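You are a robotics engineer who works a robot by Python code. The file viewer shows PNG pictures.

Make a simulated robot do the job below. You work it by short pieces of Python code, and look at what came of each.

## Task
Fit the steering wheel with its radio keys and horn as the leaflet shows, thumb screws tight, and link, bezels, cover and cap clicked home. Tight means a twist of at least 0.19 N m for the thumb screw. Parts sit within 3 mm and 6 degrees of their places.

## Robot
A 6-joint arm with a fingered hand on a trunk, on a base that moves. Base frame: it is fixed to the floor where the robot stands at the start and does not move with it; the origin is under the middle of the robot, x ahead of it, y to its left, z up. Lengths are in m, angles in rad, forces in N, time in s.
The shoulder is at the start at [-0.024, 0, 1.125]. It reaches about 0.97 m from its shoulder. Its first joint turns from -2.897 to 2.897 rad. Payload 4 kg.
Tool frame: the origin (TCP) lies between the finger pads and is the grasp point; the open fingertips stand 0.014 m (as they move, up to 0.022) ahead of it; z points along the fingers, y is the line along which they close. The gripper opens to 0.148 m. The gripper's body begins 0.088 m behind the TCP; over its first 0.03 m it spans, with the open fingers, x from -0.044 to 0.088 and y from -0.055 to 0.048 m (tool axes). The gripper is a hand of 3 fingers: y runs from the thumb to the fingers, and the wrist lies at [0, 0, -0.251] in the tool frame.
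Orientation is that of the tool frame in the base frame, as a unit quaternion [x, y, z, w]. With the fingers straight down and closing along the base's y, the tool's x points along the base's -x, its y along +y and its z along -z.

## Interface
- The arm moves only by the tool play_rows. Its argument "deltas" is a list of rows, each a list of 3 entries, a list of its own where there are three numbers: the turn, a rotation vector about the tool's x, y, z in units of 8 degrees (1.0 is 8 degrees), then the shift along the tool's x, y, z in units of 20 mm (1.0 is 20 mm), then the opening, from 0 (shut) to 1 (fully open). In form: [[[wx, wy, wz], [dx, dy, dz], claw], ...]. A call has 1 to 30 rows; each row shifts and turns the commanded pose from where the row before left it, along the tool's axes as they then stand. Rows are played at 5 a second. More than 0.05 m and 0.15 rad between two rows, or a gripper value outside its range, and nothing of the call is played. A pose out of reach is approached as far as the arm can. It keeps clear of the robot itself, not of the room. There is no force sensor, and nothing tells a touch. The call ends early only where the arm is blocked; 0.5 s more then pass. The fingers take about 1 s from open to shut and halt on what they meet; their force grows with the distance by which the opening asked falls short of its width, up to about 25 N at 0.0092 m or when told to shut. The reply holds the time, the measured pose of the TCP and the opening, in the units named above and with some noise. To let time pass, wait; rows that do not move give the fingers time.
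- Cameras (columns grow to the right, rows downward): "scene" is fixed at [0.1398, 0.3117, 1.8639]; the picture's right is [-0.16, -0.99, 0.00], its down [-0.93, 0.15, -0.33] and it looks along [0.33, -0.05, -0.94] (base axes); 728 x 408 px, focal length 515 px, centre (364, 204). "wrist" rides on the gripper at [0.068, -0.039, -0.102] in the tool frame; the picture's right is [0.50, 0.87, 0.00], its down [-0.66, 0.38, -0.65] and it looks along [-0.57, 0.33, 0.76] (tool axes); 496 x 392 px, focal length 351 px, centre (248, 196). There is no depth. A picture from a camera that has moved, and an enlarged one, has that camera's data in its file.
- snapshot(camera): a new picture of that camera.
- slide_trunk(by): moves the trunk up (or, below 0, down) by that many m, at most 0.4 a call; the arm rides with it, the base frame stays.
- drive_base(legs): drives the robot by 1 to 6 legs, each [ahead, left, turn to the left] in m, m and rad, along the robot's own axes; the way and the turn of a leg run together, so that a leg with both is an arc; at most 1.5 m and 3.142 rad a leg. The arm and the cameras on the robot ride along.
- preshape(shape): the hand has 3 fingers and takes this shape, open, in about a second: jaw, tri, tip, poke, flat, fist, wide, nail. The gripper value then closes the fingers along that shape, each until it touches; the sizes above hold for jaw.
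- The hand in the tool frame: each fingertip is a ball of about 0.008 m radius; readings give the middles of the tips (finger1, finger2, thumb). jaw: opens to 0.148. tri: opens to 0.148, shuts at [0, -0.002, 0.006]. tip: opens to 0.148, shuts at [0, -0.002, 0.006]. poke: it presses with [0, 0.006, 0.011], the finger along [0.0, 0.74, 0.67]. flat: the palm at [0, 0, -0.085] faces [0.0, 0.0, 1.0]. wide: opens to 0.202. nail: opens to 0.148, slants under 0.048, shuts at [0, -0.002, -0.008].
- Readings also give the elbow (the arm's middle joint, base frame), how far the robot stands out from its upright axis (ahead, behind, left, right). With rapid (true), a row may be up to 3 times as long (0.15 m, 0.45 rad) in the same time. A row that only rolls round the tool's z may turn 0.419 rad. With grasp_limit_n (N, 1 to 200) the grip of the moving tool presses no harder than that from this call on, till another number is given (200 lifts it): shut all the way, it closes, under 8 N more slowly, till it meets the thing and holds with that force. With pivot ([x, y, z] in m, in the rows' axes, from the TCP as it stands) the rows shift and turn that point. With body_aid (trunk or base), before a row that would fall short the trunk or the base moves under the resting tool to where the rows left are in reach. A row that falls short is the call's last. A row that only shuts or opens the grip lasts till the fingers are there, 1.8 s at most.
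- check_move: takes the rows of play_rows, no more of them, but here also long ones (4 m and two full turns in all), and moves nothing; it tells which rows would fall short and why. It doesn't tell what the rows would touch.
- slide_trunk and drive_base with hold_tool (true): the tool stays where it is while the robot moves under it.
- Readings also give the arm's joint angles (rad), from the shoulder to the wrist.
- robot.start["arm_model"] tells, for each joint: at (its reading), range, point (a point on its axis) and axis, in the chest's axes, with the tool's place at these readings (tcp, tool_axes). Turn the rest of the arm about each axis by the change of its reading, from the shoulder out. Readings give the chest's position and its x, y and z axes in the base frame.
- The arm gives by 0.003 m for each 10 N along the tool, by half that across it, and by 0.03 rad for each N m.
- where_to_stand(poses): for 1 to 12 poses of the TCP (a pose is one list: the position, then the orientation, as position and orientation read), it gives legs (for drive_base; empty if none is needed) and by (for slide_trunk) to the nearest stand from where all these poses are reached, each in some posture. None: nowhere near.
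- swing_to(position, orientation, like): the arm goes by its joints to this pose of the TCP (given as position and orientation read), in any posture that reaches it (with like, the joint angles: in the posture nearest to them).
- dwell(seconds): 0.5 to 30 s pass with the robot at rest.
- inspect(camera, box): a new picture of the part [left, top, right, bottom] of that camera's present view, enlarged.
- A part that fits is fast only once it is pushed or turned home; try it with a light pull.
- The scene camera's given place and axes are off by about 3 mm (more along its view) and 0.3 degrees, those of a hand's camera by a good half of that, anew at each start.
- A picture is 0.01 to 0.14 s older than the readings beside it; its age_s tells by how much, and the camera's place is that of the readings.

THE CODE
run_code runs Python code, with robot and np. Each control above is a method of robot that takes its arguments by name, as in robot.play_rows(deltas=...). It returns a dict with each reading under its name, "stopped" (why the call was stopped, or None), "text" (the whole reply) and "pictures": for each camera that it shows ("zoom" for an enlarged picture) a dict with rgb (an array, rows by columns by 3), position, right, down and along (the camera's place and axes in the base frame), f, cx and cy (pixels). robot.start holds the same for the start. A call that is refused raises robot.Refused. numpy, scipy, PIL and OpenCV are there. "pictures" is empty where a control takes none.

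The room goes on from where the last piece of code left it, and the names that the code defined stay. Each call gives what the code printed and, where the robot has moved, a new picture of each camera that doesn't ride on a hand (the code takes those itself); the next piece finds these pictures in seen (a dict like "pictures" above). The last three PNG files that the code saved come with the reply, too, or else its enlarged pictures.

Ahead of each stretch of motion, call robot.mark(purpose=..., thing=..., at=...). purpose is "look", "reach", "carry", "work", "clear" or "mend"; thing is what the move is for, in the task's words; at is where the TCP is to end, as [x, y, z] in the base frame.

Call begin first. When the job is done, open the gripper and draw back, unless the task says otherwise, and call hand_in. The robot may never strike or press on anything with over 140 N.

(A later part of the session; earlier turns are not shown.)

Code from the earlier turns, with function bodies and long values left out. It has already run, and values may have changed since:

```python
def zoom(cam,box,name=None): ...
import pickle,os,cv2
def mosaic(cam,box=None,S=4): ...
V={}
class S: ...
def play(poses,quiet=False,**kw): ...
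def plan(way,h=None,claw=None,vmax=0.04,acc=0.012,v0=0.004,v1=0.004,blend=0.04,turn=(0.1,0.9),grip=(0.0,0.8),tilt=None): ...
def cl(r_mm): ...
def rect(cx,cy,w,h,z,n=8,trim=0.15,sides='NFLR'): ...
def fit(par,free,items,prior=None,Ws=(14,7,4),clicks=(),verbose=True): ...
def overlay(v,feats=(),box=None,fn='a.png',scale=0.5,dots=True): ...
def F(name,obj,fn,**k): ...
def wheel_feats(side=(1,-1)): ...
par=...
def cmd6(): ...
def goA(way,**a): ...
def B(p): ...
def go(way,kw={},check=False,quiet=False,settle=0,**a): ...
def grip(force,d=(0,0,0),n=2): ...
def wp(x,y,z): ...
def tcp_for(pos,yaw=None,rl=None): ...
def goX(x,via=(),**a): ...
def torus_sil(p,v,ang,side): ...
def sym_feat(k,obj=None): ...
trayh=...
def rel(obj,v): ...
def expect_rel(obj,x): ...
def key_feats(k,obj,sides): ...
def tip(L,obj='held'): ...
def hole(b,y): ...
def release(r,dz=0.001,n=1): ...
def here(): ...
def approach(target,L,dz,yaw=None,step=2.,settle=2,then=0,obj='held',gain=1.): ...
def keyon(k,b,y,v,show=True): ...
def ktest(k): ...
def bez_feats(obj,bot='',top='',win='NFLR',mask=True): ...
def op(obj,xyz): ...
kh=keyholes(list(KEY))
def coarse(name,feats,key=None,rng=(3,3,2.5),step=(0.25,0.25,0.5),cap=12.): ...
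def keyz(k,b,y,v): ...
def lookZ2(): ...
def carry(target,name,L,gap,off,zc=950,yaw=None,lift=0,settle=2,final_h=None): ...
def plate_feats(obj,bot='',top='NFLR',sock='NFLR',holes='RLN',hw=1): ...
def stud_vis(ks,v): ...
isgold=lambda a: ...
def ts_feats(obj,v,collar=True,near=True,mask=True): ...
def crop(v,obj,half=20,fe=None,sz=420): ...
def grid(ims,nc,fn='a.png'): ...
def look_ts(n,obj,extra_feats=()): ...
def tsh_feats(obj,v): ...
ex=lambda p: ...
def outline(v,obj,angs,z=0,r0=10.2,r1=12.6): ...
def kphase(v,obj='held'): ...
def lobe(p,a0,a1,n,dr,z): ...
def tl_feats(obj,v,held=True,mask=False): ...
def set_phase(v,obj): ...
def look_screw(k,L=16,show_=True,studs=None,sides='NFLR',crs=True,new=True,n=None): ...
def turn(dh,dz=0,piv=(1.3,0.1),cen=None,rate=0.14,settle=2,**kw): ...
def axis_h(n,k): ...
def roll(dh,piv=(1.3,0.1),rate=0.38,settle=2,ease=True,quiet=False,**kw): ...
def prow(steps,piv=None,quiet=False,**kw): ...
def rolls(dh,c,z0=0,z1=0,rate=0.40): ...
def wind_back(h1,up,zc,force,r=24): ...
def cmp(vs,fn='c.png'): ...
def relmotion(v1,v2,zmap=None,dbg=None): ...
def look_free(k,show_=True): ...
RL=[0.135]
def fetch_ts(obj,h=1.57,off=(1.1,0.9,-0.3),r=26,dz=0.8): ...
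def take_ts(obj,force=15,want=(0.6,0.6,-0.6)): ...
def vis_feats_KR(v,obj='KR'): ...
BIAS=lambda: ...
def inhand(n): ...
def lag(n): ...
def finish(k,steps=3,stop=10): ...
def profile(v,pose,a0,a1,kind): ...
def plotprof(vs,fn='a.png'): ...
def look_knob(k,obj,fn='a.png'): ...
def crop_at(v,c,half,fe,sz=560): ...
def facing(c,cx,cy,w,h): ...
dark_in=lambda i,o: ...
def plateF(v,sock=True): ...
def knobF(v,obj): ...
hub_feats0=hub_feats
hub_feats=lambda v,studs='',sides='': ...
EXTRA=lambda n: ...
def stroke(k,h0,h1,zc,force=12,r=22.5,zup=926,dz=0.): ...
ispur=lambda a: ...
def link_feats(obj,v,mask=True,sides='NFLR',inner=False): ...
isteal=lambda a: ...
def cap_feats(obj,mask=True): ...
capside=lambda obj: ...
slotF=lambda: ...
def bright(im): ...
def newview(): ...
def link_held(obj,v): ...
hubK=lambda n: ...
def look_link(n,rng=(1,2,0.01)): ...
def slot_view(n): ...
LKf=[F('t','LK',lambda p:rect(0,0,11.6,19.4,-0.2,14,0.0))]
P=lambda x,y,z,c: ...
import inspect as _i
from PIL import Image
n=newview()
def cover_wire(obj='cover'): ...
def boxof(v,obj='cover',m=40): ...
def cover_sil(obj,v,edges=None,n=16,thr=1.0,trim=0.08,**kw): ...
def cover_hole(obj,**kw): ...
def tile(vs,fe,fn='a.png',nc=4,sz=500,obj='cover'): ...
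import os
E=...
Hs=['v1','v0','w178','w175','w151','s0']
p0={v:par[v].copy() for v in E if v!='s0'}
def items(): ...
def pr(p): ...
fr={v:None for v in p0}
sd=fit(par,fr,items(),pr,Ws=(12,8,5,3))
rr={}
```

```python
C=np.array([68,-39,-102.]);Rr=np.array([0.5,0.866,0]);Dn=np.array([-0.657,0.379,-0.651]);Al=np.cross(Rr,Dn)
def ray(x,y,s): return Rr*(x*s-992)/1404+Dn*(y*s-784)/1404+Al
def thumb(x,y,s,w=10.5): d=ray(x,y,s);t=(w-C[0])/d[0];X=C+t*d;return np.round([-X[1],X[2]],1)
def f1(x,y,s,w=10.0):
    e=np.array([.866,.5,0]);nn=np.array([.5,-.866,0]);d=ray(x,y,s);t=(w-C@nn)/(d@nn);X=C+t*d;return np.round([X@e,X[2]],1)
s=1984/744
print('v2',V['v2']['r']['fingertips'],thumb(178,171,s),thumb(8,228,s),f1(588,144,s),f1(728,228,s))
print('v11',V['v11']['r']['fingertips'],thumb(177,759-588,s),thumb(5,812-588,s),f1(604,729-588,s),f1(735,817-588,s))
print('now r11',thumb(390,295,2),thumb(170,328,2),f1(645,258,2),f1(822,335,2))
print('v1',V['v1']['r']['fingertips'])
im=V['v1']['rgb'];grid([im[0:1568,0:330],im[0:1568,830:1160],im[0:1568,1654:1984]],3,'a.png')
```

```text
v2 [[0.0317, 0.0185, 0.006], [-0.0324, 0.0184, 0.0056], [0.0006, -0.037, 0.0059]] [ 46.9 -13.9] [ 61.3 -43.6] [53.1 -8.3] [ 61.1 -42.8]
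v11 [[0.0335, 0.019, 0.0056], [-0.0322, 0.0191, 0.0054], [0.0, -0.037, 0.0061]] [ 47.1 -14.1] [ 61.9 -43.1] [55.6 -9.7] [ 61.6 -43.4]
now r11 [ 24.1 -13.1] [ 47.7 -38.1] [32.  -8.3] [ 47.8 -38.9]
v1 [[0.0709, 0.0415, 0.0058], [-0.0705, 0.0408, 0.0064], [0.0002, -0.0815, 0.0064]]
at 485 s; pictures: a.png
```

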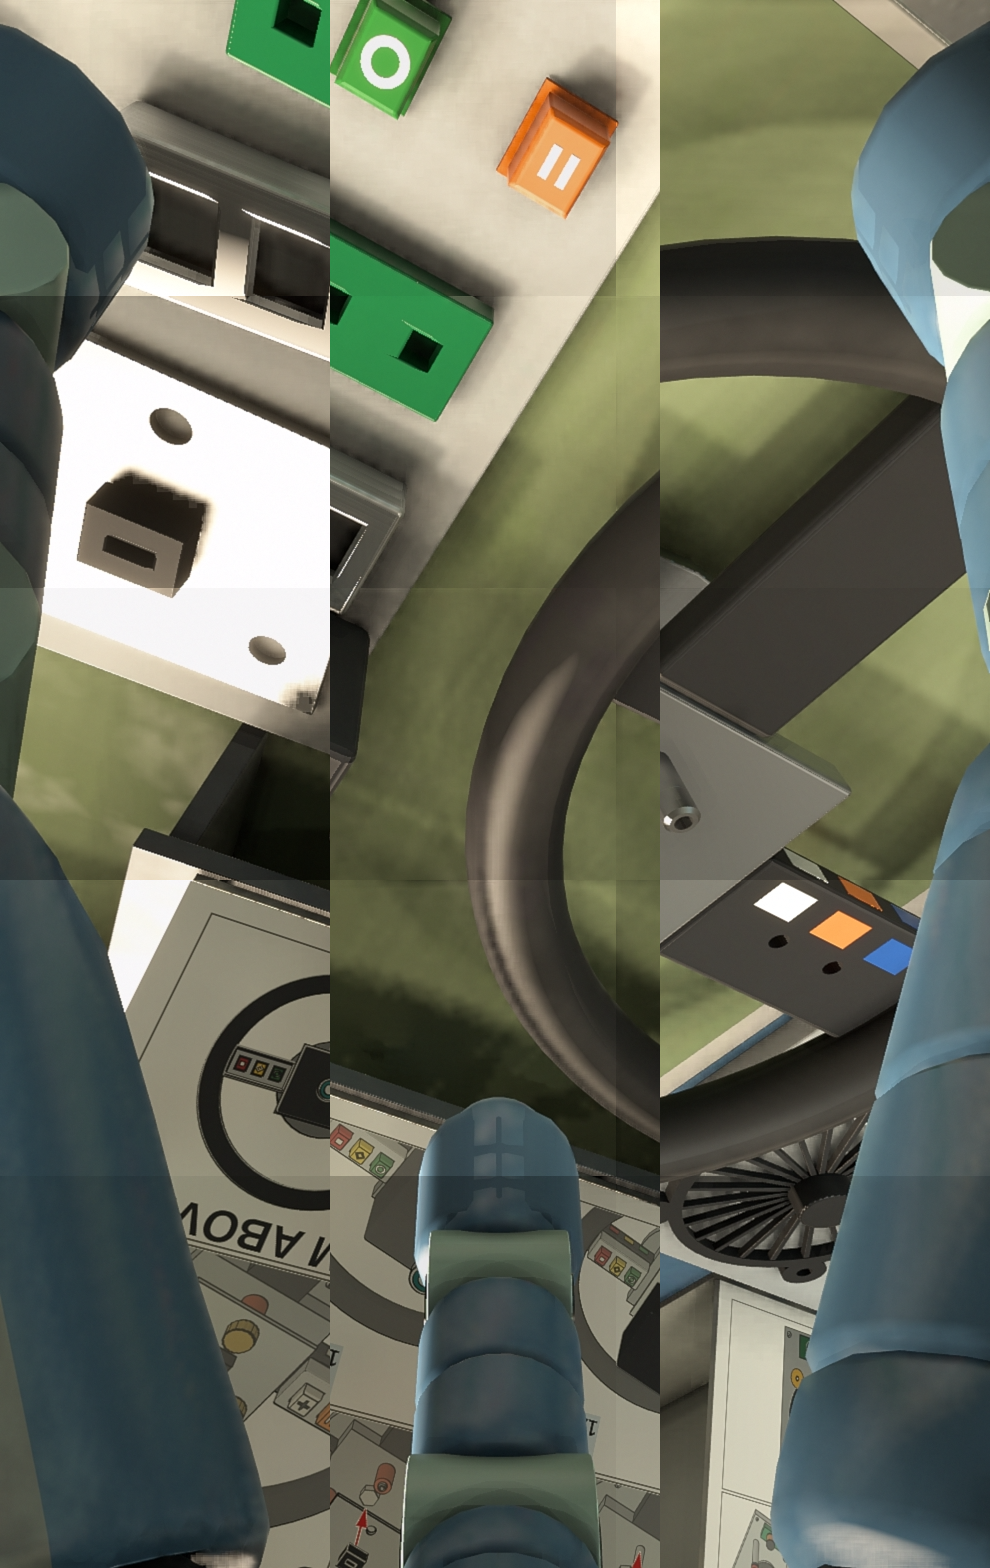

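```python
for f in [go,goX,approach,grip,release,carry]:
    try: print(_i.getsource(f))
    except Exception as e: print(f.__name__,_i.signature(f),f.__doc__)
print(S.off,RL,par['wd'],par['zd'],par['kd'])
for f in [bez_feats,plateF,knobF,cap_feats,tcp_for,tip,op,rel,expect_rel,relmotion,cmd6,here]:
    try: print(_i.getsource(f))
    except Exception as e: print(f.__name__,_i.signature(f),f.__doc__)
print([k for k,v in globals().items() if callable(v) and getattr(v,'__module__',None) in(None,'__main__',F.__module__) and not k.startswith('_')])
Image.fromarray(V[n]['rgb'][::4,::4]).save('a.png')
```

```text
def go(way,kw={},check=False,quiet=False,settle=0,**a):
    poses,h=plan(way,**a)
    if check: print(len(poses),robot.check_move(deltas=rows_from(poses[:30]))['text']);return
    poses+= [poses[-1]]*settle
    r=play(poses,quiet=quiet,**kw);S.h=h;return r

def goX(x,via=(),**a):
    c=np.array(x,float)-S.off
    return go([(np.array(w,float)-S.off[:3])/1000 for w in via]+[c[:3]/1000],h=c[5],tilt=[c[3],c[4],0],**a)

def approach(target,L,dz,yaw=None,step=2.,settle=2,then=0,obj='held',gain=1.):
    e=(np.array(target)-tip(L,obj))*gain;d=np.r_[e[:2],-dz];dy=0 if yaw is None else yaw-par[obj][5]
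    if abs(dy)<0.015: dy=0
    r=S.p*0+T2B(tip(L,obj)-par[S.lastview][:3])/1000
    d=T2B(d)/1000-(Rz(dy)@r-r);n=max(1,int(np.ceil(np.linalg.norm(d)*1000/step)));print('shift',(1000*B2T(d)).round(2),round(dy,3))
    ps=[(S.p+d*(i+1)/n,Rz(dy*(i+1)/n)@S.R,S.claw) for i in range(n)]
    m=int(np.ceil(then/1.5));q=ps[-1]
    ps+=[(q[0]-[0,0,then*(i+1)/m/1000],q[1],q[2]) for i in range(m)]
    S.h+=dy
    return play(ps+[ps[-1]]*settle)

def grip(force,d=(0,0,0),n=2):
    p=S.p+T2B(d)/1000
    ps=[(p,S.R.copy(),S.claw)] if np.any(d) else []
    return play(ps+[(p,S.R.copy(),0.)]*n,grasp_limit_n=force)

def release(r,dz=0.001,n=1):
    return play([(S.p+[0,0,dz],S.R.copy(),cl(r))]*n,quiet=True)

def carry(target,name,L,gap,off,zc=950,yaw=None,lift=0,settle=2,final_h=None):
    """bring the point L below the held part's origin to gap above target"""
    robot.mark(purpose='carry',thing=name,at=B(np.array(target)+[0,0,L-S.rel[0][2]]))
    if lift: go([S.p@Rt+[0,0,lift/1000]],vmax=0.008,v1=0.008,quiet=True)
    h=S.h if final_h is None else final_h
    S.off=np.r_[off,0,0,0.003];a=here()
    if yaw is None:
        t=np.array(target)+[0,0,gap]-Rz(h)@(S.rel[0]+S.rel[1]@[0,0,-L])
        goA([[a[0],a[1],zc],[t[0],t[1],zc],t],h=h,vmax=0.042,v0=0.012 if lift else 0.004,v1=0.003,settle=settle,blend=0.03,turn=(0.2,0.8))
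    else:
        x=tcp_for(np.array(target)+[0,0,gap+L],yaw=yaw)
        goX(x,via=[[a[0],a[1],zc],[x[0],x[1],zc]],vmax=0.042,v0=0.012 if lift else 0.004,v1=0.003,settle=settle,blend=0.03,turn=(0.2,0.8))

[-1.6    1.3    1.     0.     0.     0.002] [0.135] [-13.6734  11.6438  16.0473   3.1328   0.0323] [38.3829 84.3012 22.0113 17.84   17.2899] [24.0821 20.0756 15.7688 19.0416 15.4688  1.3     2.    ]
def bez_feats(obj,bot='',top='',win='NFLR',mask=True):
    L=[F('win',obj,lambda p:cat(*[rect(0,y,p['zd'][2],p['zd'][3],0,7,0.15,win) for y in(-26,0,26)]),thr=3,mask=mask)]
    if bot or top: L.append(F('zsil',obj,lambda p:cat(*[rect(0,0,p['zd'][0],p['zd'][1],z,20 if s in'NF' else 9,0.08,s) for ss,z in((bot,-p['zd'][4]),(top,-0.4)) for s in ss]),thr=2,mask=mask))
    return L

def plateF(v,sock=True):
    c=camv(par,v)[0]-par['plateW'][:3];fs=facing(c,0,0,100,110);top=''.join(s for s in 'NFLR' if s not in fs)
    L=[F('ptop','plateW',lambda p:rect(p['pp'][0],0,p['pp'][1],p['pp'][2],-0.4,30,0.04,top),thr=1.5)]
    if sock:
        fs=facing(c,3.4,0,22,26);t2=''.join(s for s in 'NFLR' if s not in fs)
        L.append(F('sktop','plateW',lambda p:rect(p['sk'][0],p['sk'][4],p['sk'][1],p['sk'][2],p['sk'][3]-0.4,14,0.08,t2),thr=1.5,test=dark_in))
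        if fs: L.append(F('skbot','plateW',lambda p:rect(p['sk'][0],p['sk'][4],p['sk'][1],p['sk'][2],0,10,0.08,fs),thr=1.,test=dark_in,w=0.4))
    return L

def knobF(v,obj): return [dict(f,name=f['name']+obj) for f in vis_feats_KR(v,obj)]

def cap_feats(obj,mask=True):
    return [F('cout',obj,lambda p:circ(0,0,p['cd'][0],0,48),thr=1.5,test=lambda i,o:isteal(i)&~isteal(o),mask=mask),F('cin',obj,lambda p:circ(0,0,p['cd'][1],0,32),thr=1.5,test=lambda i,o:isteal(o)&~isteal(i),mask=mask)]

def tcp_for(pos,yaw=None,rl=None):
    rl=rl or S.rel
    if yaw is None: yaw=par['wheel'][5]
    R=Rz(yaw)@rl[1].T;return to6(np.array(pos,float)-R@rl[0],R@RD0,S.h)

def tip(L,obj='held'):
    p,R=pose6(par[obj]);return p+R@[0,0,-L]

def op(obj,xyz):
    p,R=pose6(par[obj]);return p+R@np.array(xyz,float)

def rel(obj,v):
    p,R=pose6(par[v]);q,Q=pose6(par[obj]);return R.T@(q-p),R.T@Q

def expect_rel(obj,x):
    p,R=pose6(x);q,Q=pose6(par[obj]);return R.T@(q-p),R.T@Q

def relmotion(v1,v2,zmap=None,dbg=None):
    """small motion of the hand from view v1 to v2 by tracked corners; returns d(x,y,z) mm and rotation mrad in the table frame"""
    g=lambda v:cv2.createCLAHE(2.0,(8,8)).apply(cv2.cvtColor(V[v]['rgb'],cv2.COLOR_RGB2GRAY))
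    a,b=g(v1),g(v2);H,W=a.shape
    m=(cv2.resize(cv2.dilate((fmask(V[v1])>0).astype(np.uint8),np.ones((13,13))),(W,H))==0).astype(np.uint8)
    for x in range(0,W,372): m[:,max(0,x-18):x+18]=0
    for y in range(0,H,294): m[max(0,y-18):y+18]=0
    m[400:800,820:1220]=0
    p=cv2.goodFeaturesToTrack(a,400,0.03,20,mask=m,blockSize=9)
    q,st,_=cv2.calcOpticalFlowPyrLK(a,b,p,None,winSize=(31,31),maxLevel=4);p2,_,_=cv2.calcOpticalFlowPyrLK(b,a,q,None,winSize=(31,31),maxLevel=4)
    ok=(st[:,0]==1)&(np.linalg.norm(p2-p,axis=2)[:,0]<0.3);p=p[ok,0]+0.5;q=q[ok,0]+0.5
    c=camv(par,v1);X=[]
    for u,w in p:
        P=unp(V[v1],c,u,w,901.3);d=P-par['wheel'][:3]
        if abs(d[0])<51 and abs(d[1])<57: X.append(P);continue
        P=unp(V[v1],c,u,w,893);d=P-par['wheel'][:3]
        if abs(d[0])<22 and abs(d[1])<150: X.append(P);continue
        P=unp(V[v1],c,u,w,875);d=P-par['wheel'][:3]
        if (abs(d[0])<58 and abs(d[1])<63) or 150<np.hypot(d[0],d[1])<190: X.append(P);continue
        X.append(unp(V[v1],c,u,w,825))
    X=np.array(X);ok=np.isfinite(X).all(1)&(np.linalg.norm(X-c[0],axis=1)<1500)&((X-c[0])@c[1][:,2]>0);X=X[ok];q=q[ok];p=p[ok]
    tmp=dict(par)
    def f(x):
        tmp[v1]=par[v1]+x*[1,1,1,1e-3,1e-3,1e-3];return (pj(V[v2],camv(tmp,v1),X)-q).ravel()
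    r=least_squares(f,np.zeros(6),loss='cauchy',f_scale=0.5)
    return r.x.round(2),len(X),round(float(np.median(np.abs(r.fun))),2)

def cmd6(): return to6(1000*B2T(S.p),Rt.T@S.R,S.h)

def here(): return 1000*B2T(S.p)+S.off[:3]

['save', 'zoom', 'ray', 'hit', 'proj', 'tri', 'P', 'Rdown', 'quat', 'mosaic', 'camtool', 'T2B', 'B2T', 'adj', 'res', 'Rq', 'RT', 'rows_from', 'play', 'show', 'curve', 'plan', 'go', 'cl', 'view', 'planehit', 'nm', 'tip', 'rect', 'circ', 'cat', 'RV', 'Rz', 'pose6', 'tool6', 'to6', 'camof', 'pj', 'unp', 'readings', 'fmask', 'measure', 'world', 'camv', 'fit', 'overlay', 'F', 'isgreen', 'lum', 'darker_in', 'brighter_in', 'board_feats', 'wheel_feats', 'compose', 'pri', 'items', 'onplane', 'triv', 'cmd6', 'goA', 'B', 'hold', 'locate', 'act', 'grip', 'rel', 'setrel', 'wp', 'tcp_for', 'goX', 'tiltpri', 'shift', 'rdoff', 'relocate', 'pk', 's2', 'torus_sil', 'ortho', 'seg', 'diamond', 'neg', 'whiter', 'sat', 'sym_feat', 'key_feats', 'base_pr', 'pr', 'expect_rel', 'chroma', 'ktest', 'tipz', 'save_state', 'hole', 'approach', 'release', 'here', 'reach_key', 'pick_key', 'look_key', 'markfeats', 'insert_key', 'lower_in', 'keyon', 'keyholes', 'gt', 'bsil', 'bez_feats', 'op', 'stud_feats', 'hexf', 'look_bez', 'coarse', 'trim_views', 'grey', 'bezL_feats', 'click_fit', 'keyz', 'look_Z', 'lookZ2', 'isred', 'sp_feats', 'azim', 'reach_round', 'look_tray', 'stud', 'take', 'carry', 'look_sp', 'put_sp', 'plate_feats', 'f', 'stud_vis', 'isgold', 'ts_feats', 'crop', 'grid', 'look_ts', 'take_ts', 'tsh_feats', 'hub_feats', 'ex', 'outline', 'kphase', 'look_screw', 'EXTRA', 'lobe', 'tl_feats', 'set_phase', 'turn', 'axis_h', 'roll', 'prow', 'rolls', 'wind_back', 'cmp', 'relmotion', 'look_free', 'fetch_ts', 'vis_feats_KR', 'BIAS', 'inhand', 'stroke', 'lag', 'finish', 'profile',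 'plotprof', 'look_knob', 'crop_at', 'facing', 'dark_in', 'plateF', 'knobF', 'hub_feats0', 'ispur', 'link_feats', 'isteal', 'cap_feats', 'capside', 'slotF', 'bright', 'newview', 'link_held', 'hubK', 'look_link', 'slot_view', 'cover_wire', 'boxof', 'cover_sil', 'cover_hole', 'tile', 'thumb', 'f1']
at 485 s; pictures: a.png
```

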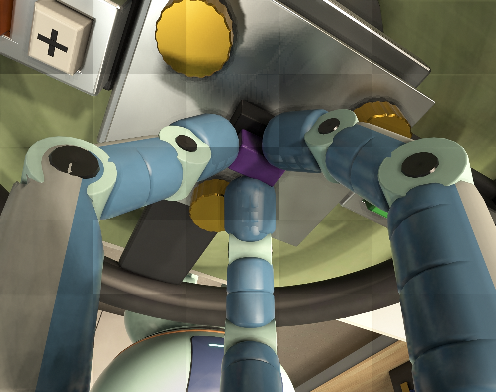

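```python
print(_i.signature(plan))
S.off=np.array([-2.3,1.2,1.5,0,0,-0.004])
tg=np.array([657.9,174.4,884.])
robot.mark(purpose='clear',thing='link',at=B([546,441,950]))
play([P(548.2,440.2,928.6,cl(17)),P(548.2,440.2,931,cl(22))],grasp_limit_n=25,quiet=True)
robot.mark(purpose='reach',thing='cover',at=B(tg))
a=here()
goA([[a[0],a[1],962],[tg[0],tg[1],962],[tg[0],tg[1],925]],h=-np.pi/2-0.003+0.004,claw=cl(80),vmax=0.042,v0=0.006,v1=0.004,settle=2,blend=0.03,grip=(0.1,0.7))
n=newview()
fc=cover_sil('cover',n)+cover_hole('cover')
overlay(n,fc,None,'a.png',scale=0.6)
```

```text
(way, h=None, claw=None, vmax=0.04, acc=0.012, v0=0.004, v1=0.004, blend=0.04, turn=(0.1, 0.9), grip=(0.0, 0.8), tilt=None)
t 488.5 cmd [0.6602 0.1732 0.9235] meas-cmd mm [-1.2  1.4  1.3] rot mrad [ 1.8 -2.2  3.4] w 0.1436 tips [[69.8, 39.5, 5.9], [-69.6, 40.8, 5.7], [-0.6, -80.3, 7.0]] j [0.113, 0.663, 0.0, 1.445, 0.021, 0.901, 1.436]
at 489 s; pictures: scene, a.png
```

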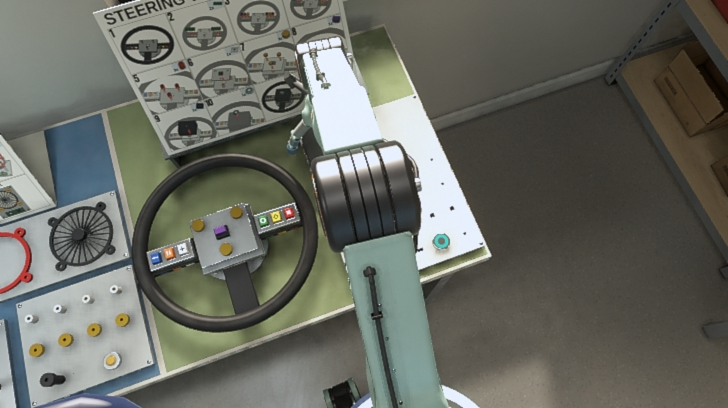

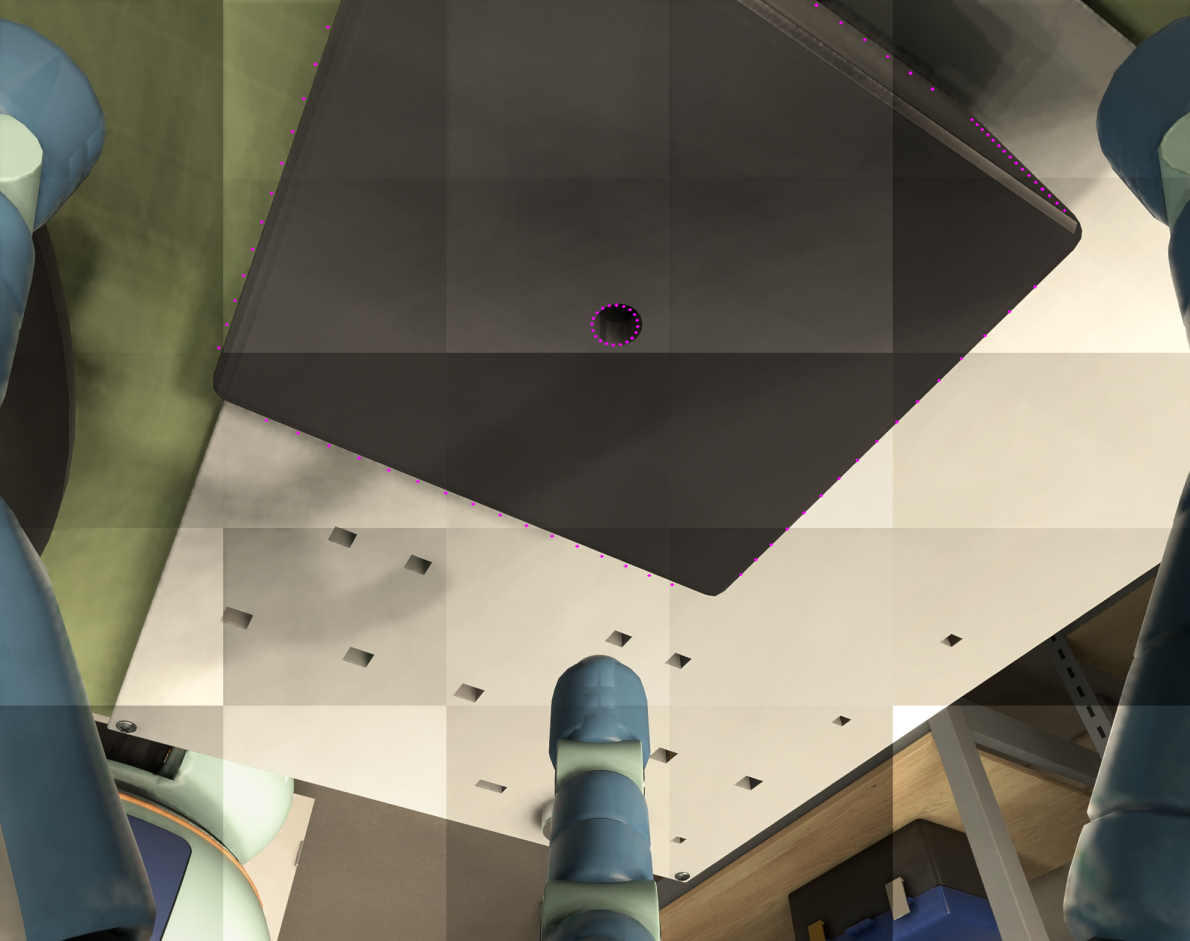

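```python
cv1=n
E[n]=['LT','NT','RT','FR','FB'];Hs.append(n)
a_,b_=V[n]['rd'];coarse(n,cover_sil('cover',n)+cover_hole('cover'),rng=(2,2,2))
def pr(p):
    o=[(p[v]-p0[v])/([0.5,0.5,0.5,.002,.002,.003]) for v in p0]+[[(p['cover'][2]-p['cvd'][2]-834)/0.5],[(p['cvd'][3]-2.5)/0.7],(p[cv1]-a_)/[1.5,1.5,1.5,.003,.003,.003],(p[cv1]-b_)/[1.5,1.5,1.5,.003,.003,.003]]
    return o
fr={v:None for v in p0};fr.update({'cover':[0,1,2,5],'cvd':None,n:None})
sd=fit(par,fr,items(),pr,Ws=(10,6,4,3),verbose=False)
print(par['cover'].round(3),np.round(sd['cover'],3),par['cvd'].round(2),np.round(sd['cvd'],2));print(par[n].round(3),((par[n]-V[n]['c6'])*[1,1,1,1e3,1e3,1e3]).round(1))
overlay(n,cover_sil('cover',n)+cover_hole('cover'),(300,0,1900,1050),'a.png',scale=0.75)
zoom('scene',(130,180,320,290),'b.png');zoom('scene',(170,195,280,280),'c.png')
```

```text
[657.882 171.256 896.019   0.      0.     -0.002] [0.182 0.123 0.262 0.002] [107.66 119.65  61.82   3.54   4.06] [0.21 0.19 0.31 0.32 0.08]
[658.368 175.505 925.14    0.001  -0.001  -1.568] [-1.8  2.3  1.6  1.  -1.3  2.1]
at 489 s; pictures: a.png, b.png, c.png
```

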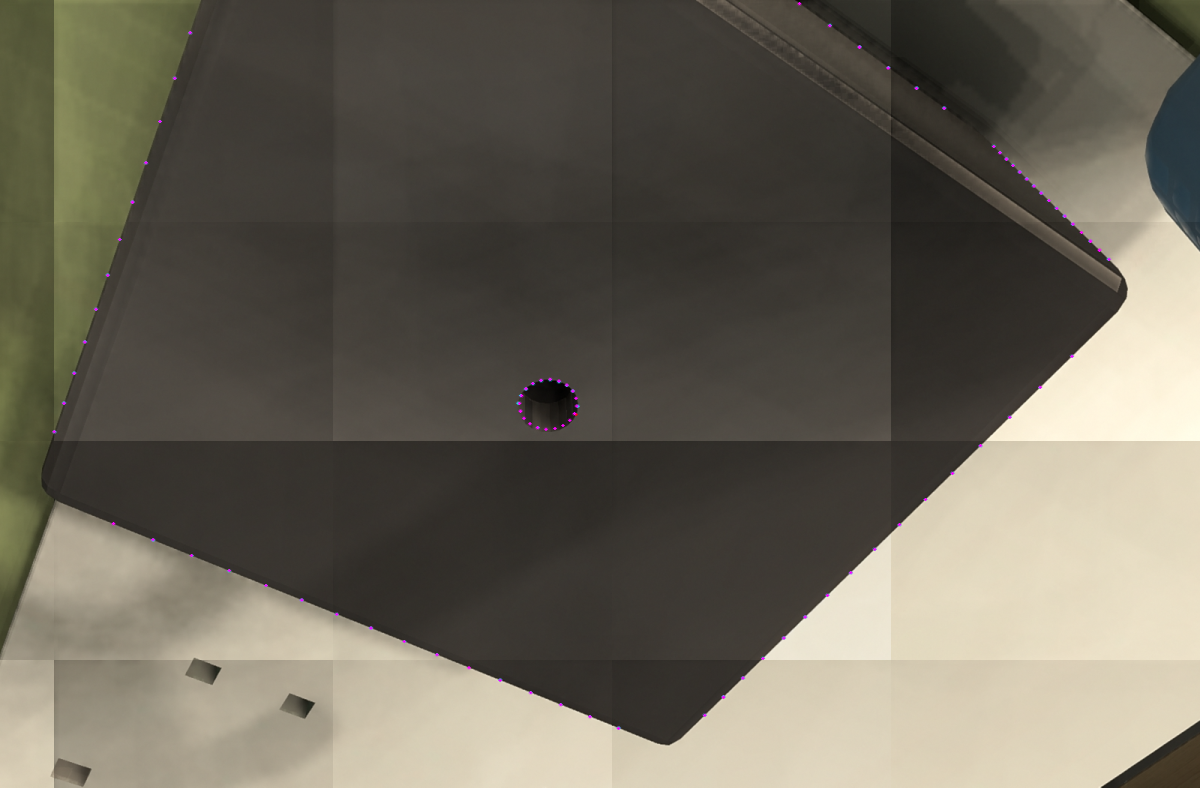

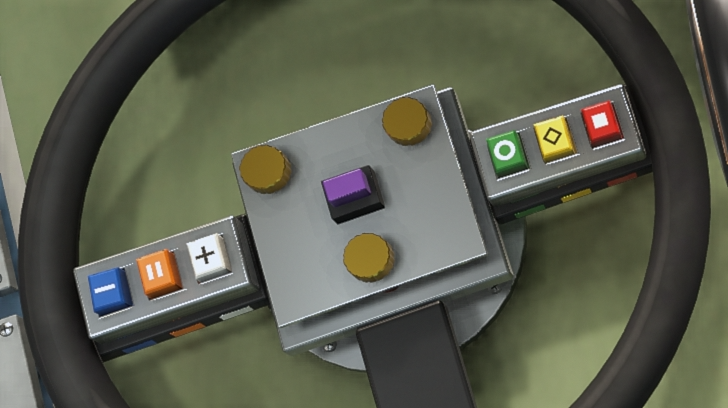

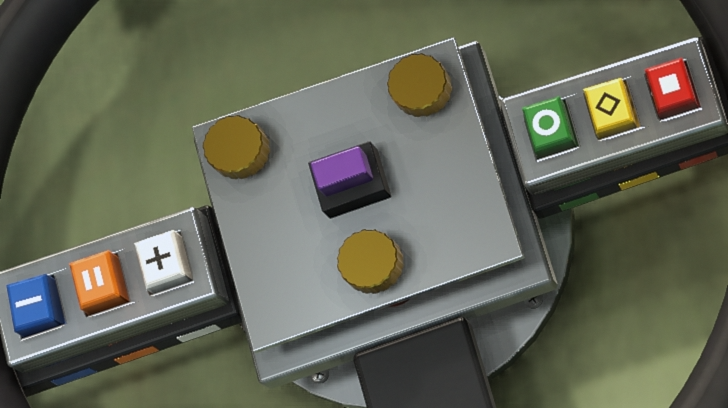

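```python
print(par['pp'],par['sk'],par['plateW'],par['wheel'],par['scene'],par['ZL'],par['ZR'],par['hx'],par['st'])
print({k:(v if k not in('rgb','fm','M','gx','gy','fl') else 0) for k,v in V['s0'].items()})
V['s1']=mosaic('scene',(130,170,330,300),6);print({k:(v if k not in('rgb','fm','M') else v.shape) for k,v in V['s1'].items()})
par['hb']=np.array([0,0,110,121.])
fh=[F('hub','wheel',lambda p:rect(p['hb'][0],p['hb'][1],p['hb'][2],p['hb'][3],-0.3,24,0.03),thr=1.5),F('pl','plateW',lambda p:rect(p['pp'][0],0,p['pp'][1],p['pp'][2],-0.3,24,0.03),thr=1.5)]
overlay('s1',fh+LKf if isinstance(LKf,list) else fh+[LKf],(300,150,900,680),'a.png',scale=2)
```

```text
[ -0.1117  98.9433 110.9787   0.    ] [ 3.1402 22.3303 25.9224 11.9625 -0.0216] [542.8381 439.1686 901.2395   0.       0.      -0.0016] [542.812  438.5281 875.2845   0.       0.      -0.0011] [ 1.0143  0.8259  1.6931 -0.0054  0.0031  0.0004] [542.7333 545.778  892.3845   0.       0.       0.    ] [542.95   331.35   892.5      0.       0.      -0.0237] [ 6.8828 10.3836  0.0024] [25.5385  2.5699  3.8113  4.5     0.      0.    ]
{'position': array([0.1398, 0.3117, 1.8639]), 'right': array([-0.1636, -0.9865,  0.    ]), 'down': array([-0.93  ,  0.1542, -0.3335]), 'along': array([ 0.329 , -0.0546, -0.9427]), 'rgb': 0, 'f': 3088.2000000000003, 'cx': 1464.0, 'cy': 684.0, 'fm': 0, 'M': 0, 'fl': 0}
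{'position': array([0.1398, 0.3117, 1.8639]), 'right': array([-0.1636, -0.9865,  0.    ]), 'down': array([-0.93  ,  0.1542, -0.3335]), 'along': array([ 0.329 , -0.0546, -0.9427]), 'rgb': (780, 1200, 3), 'f': 3088.2000000000003, 'cx': 1404.0, 'cy': 204.0, 'cam': 'scene'}
at 489 s; pictures: a.png
```

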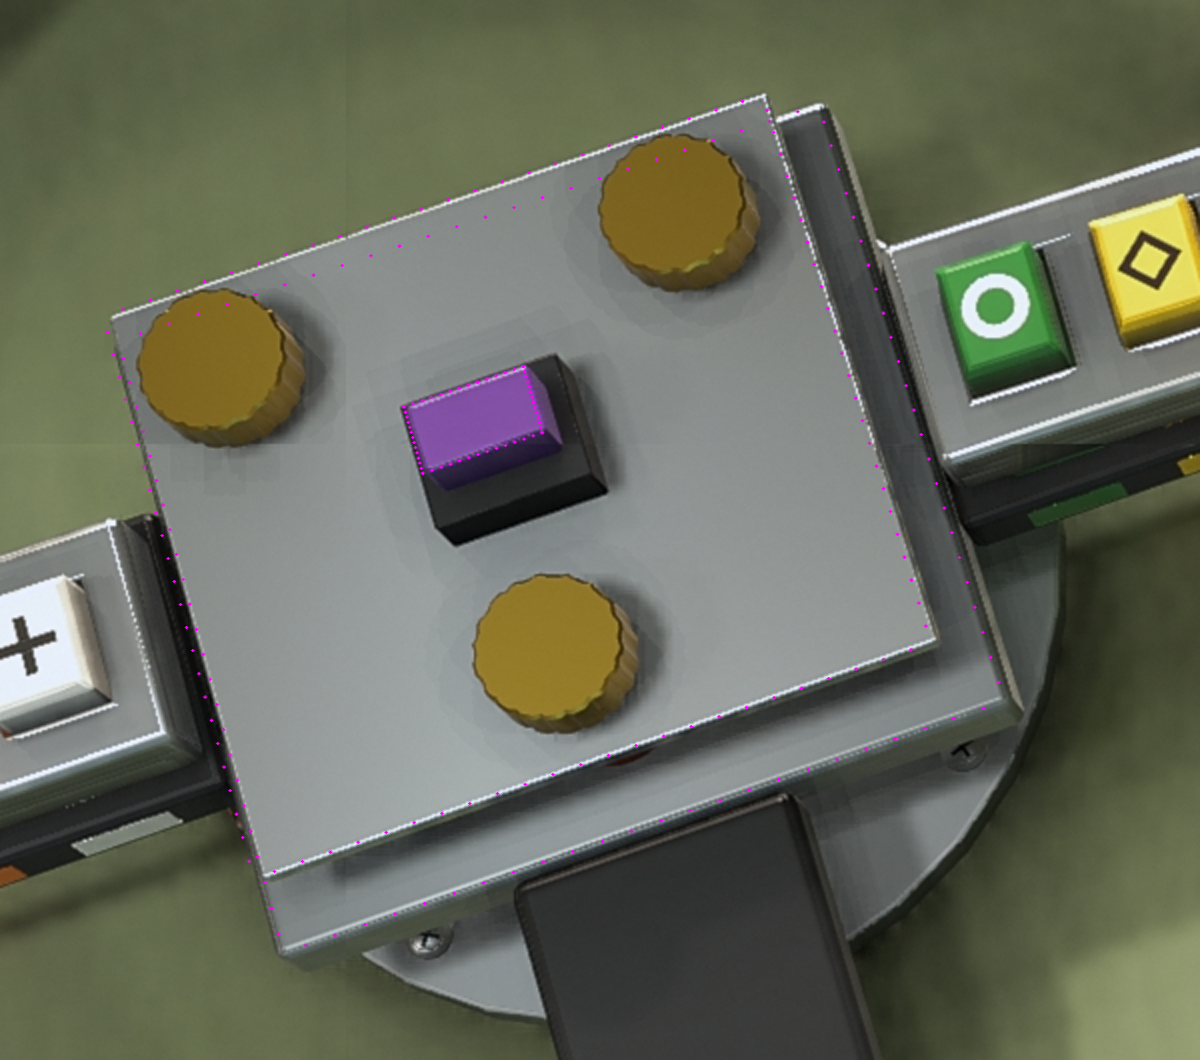

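```python
S.off=np.array([-1.8,2.2,1.7,0,0,0.002])
robot.mark(purpose='reach',thing='cover',at=B(tg))
goA([[657.9,174.4,884]],claw=cl(76),vmax=0.015,v0=0.005,v1=0.003,grip=(0.6,1.0),quiet=True)
R=S.R.copy();p=S.p.copy()
play([(p,R,cl(72.5)),(p,R,cl(64.5))]+[(p,R,cl(64.5))]*3,grasp_limit_n=12)
n=newview()
overlay(n,cover_sil('cover',n)+cover_hole('cover'),None,'a.png',scale=0.6)
```

```text
t 492.1 cmd [0.6597 0.1722 0.8823] meas-cmd mm [-1.6  1.9  3.7] rot mrad [ 1.8 -2.2  3.4] w 0.12 tips [[58.8, 33.7, 7.2], [-59.9, 32.9, 6.4], [0.4, -63.2, 6.4]] j [0.117, 0.726, 0.0, 1.457, 0.024, 0.824, 1.431]
at 492 s; pictures: scene, a.png
```

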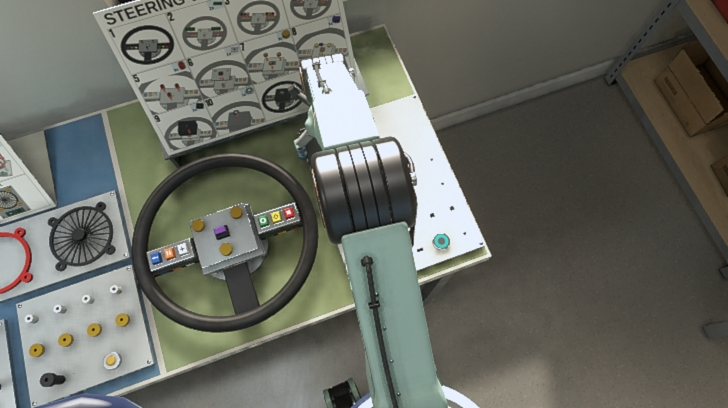

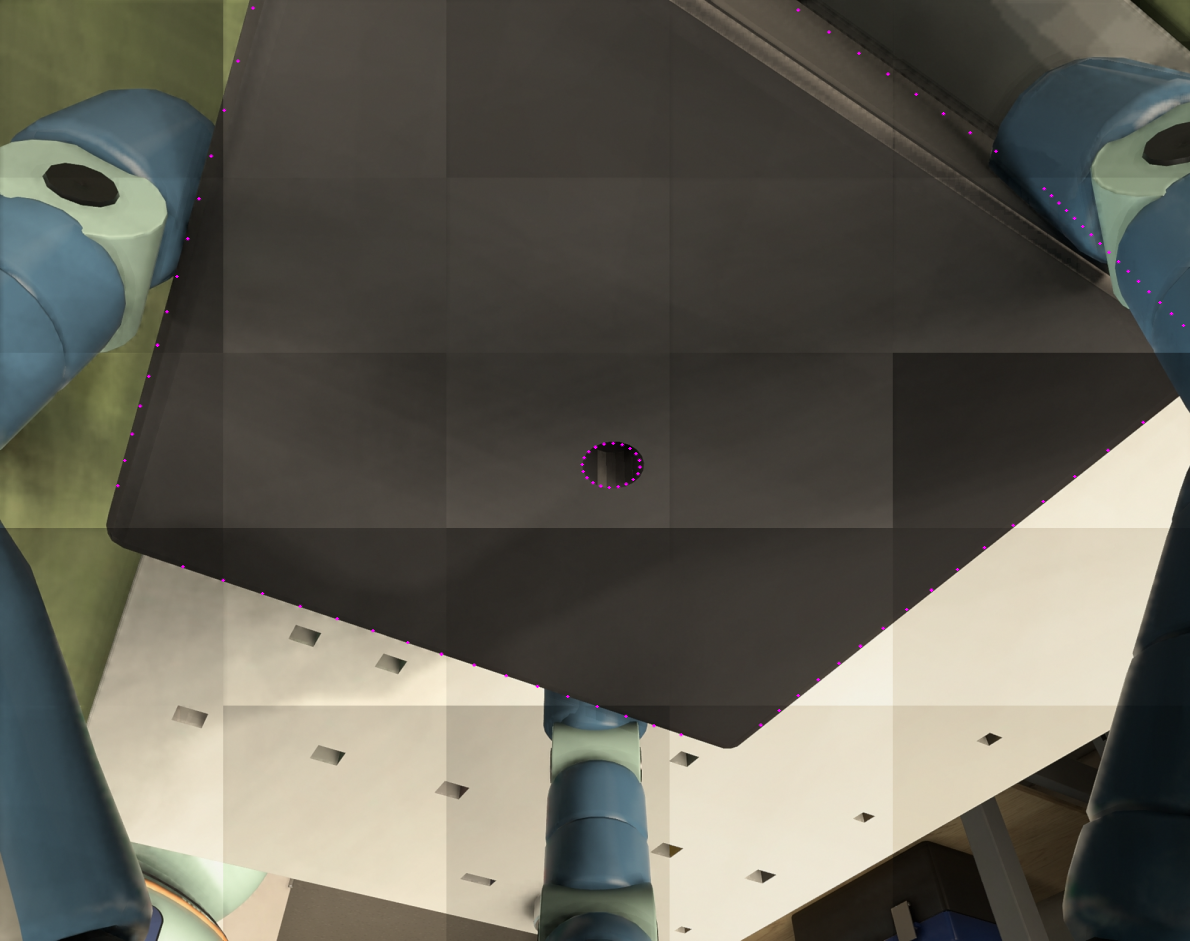

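```python
play([(p,R,cl(59.5))]*3,grasp_limit_n=12)
n=newview()
def cov_held(n): return cover_sil('held',n,['LT','NT','RT'],n=24)+cover_hole('held')
par['held']=par['cover'].copy()
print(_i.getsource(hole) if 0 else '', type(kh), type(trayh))
def trayF():
    o=[]
    for x in(kh,trayh):
        o+= x if isinstance(x,list) else [x]
    return o
try:
    ft=trayF();overlay(n,ft+cov_held(n),None,'a.png',scale=0.6)
except Exception as e: print(e);overlay(n,cov_held(n),None,'a.png',scale=0.6)
```

```text
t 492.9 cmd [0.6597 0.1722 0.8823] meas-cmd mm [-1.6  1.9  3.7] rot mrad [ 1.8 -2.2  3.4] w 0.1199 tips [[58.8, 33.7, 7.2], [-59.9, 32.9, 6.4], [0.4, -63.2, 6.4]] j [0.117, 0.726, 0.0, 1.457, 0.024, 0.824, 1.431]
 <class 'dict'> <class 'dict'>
at 493 s; pictures: scene, a.png
```

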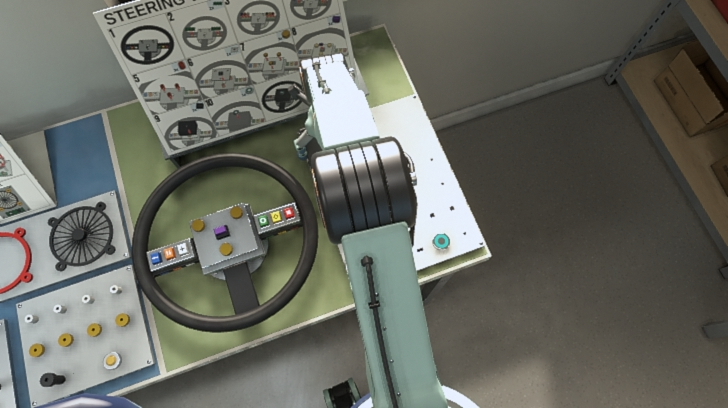

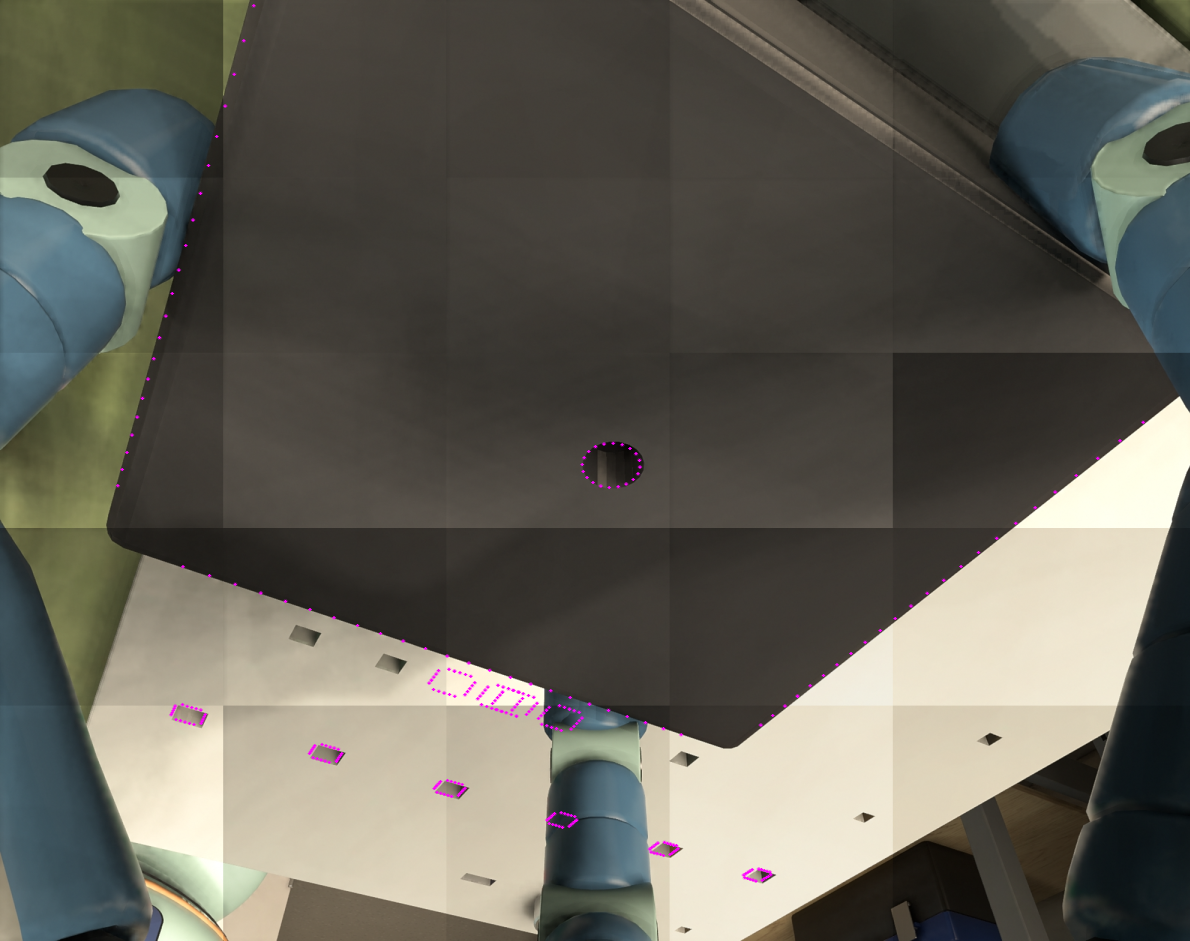

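```python
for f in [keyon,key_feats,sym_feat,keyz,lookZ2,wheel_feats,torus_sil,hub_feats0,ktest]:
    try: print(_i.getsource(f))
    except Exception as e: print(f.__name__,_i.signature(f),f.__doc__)
print({k:par[k].round(2) for k in('Kyellow','Kred','ko','sm','kb','kd','bs','wd','zd')})
a_,b_=V[n]['rd']
coarse(n,cov_held(n),rng=(2,2,2))
sd=fit(par,{n:None},[(n,f) for f in cov_held(n)],lambda p:[(p[n]-a_)/[1.5,1.5,1.5,.003,.003,.003],(p[n]-b_)/[1.5,1.5,1.5,.003,.003,.003]],Ws=(8,5,3))
S.rel=rel('held',n);S.lastview=n;print(par[n].round(3),((par[n]-V[n]['c6'])*[1,1,1,1e3,1e3,1e3]).round(1),S.rel)
overlay('s1',[],None,'a.png',scale=1)
```

```text
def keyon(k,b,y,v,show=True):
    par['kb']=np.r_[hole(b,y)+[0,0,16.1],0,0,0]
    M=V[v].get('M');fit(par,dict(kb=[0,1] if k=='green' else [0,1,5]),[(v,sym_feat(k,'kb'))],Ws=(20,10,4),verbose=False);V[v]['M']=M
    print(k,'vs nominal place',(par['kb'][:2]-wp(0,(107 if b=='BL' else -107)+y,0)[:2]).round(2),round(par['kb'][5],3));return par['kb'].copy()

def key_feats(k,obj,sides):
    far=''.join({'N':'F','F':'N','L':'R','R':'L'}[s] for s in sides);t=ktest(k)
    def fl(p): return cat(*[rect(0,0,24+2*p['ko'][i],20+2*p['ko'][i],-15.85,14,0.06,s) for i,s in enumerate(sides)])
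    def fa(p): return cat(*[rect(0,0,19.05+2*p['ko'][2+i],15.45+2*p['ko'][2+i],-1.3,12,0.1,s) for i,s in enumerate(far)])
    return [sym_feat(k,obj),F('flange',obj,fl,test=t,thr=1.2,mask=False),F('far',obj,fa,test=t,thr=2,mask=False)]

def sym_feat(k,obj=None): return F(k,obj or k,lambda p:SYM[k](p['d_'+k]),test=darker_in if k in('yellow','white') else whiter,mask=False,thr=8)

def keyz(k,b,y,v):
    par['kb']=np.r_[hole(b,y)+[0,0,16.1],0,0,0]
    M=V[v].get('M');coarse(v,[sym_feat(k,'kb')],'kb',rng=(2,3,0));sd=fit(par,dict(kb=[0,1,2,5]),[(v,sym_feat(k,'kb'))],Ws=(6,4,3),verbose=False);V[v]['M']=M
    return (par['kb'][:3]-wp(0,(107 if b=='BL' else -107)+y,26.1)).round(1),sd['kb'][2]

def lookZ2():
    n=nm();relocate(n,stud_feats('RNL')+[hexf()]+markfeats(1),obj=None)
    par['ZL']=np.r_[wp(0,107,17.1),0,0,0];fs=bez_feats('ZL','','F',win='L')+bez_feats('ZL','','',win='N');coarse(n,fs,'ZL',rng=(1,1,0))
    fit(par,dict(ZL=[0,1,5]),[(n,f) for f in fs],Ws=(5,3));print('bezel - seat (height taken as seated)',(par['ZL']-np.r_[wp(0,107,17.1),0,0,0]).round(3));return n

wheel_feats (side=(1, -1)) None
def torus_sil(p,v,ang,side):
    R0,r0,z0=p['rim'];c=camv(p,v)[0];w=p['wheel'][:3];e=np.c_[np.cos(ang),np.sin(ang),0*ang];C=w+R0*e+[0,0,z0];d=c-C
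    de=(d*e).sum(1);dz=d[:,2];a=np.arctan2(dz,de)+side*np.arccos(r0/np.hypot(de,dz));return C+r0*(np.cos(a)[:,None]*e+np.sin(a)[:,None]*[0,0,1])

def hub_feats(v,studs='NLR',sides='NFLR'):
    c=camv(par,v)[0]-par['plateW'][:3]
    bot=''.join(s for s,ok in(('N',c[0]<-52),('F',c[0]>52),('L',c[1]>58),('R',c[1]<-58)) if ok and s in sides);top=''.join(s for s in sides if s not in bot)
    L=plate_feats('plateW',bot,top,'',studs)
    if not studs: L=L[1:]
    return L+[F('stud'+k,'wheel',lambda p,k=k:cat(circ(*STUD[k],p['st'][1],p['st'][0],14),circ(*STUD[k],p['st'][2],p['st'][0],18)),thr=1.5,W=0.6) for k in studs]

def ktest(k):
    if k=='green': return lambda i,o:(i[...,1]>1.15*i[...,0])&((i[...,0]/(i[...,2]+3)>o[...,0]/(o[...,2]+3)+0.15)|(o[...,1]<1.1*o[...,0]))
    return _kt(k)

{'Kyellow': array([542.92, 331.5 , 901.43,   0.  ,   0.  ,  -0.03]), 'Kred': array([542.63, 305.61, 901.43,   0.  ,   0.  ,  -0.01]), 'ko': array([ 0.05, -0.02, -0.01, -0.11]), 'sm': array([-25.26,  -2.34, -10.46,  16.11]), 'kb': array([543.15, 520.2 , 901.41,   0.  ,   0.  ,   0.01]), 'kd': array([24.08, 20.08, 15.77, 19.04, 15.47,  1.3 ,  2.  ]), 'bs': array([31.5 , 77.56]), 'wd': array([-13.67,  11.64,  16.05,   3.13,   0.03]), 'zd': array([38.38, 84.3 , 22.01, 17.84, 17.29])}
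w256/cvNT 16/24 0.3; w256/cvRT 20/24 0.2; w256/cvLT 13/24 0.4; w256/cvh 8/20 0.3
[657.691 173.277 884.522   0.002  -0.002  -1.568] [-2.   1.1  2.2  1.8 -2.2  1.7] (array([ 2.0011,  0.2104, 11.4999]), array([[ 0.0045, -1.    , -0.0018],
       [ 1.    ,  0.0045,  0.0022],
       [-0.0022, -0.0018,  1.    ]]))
at 493 s; pictures: a.png
```

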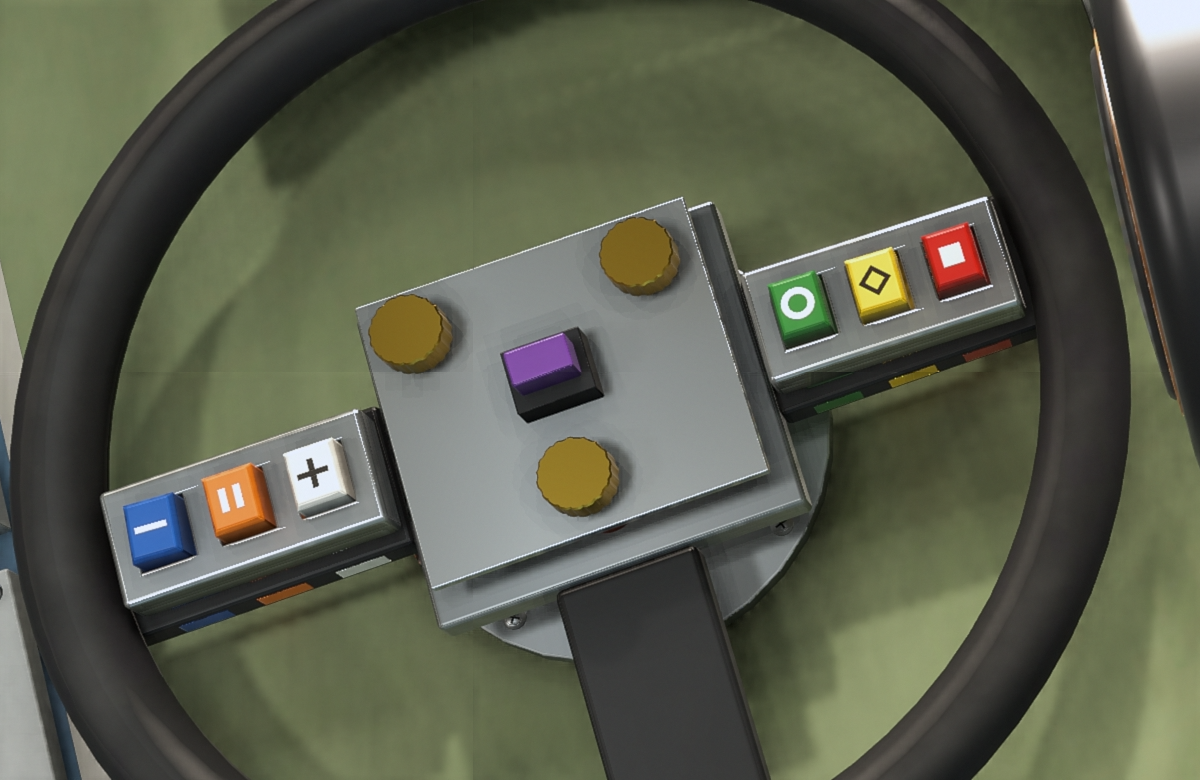

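```python
KY={'blue':133,'orange':107,'white':81,'green':-81,'yellow':-107,'red':-133}
for k,y in KY.items():
    par['Q'+k]=np.r_[wp(0,y,26.1),0,0,0];coarse('s1',[sym_feat(k,'Q'+k)],'Q'+k,rng=(2,2,0))
    sd=fit(par,{'Q'+k:[0,1] if k=='green' else [0,1,5]},[('s1',sym_feat(k,'Q'+k))],Ws=(5,3,3),verbose=False)
    print(k,(par['Q'+k][:2]-wp(0,y,0)[:2]).round(2),par['Q'+k][5].round(3),np.round(sd['Q'+k],2))
par['PS']=par['plateW'].copy();par['PS'][1]-=0.6
fp=[F('pl','PS',lambda p:rect(0,0,p['pq'][0],p['pq'][1],-0.3,30,0.03,'FLR'),thr=2),F('plN','PS',lambda p:rect(0,0,p['pq'][0],p['pq'][1],-0.3,30,0.03,'N'),thr=2)]
par['pq']=np.array([99,111.])
sd=fit(par,{'PS':[0,1,5],'pq':None},[('s1',f) for f in fp],Ws=(4,3,2));print(par['PS'].round(3),par['pq'].round(2))
print(par.get('rim'))
overlay('s1',fp+[sym_feat(k,'Q'+k) for k in KY],(330,180,830,640),'a.png',scale=2.4)
print([k for k in par if 'rim' in k])
```

```text
blue [0.16 0.34] -0.056 [0.21 0.28 0.09]
orange [0.6  0.27] -0.002 [0.25 0.16 0.06]
white [-0.41 -0.12] -0.013 [0.26 0.24 0.07]
green [0.89 0.44] 0.0 [0.21 0.21]
yellow [-0.3   0.59] -0.038 [0.19 0.19 0.09]
red [-0.56  0.38] -0.023 [0.22 0.28 0.11]
s1/pl 69/90 0.2; s1/plN 30/30 0.1
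[542.544 438.182 901.24    0.      0.      0.002] [ 99.17 110.64]
None
[]
at 493 s; pictures: a.png
```

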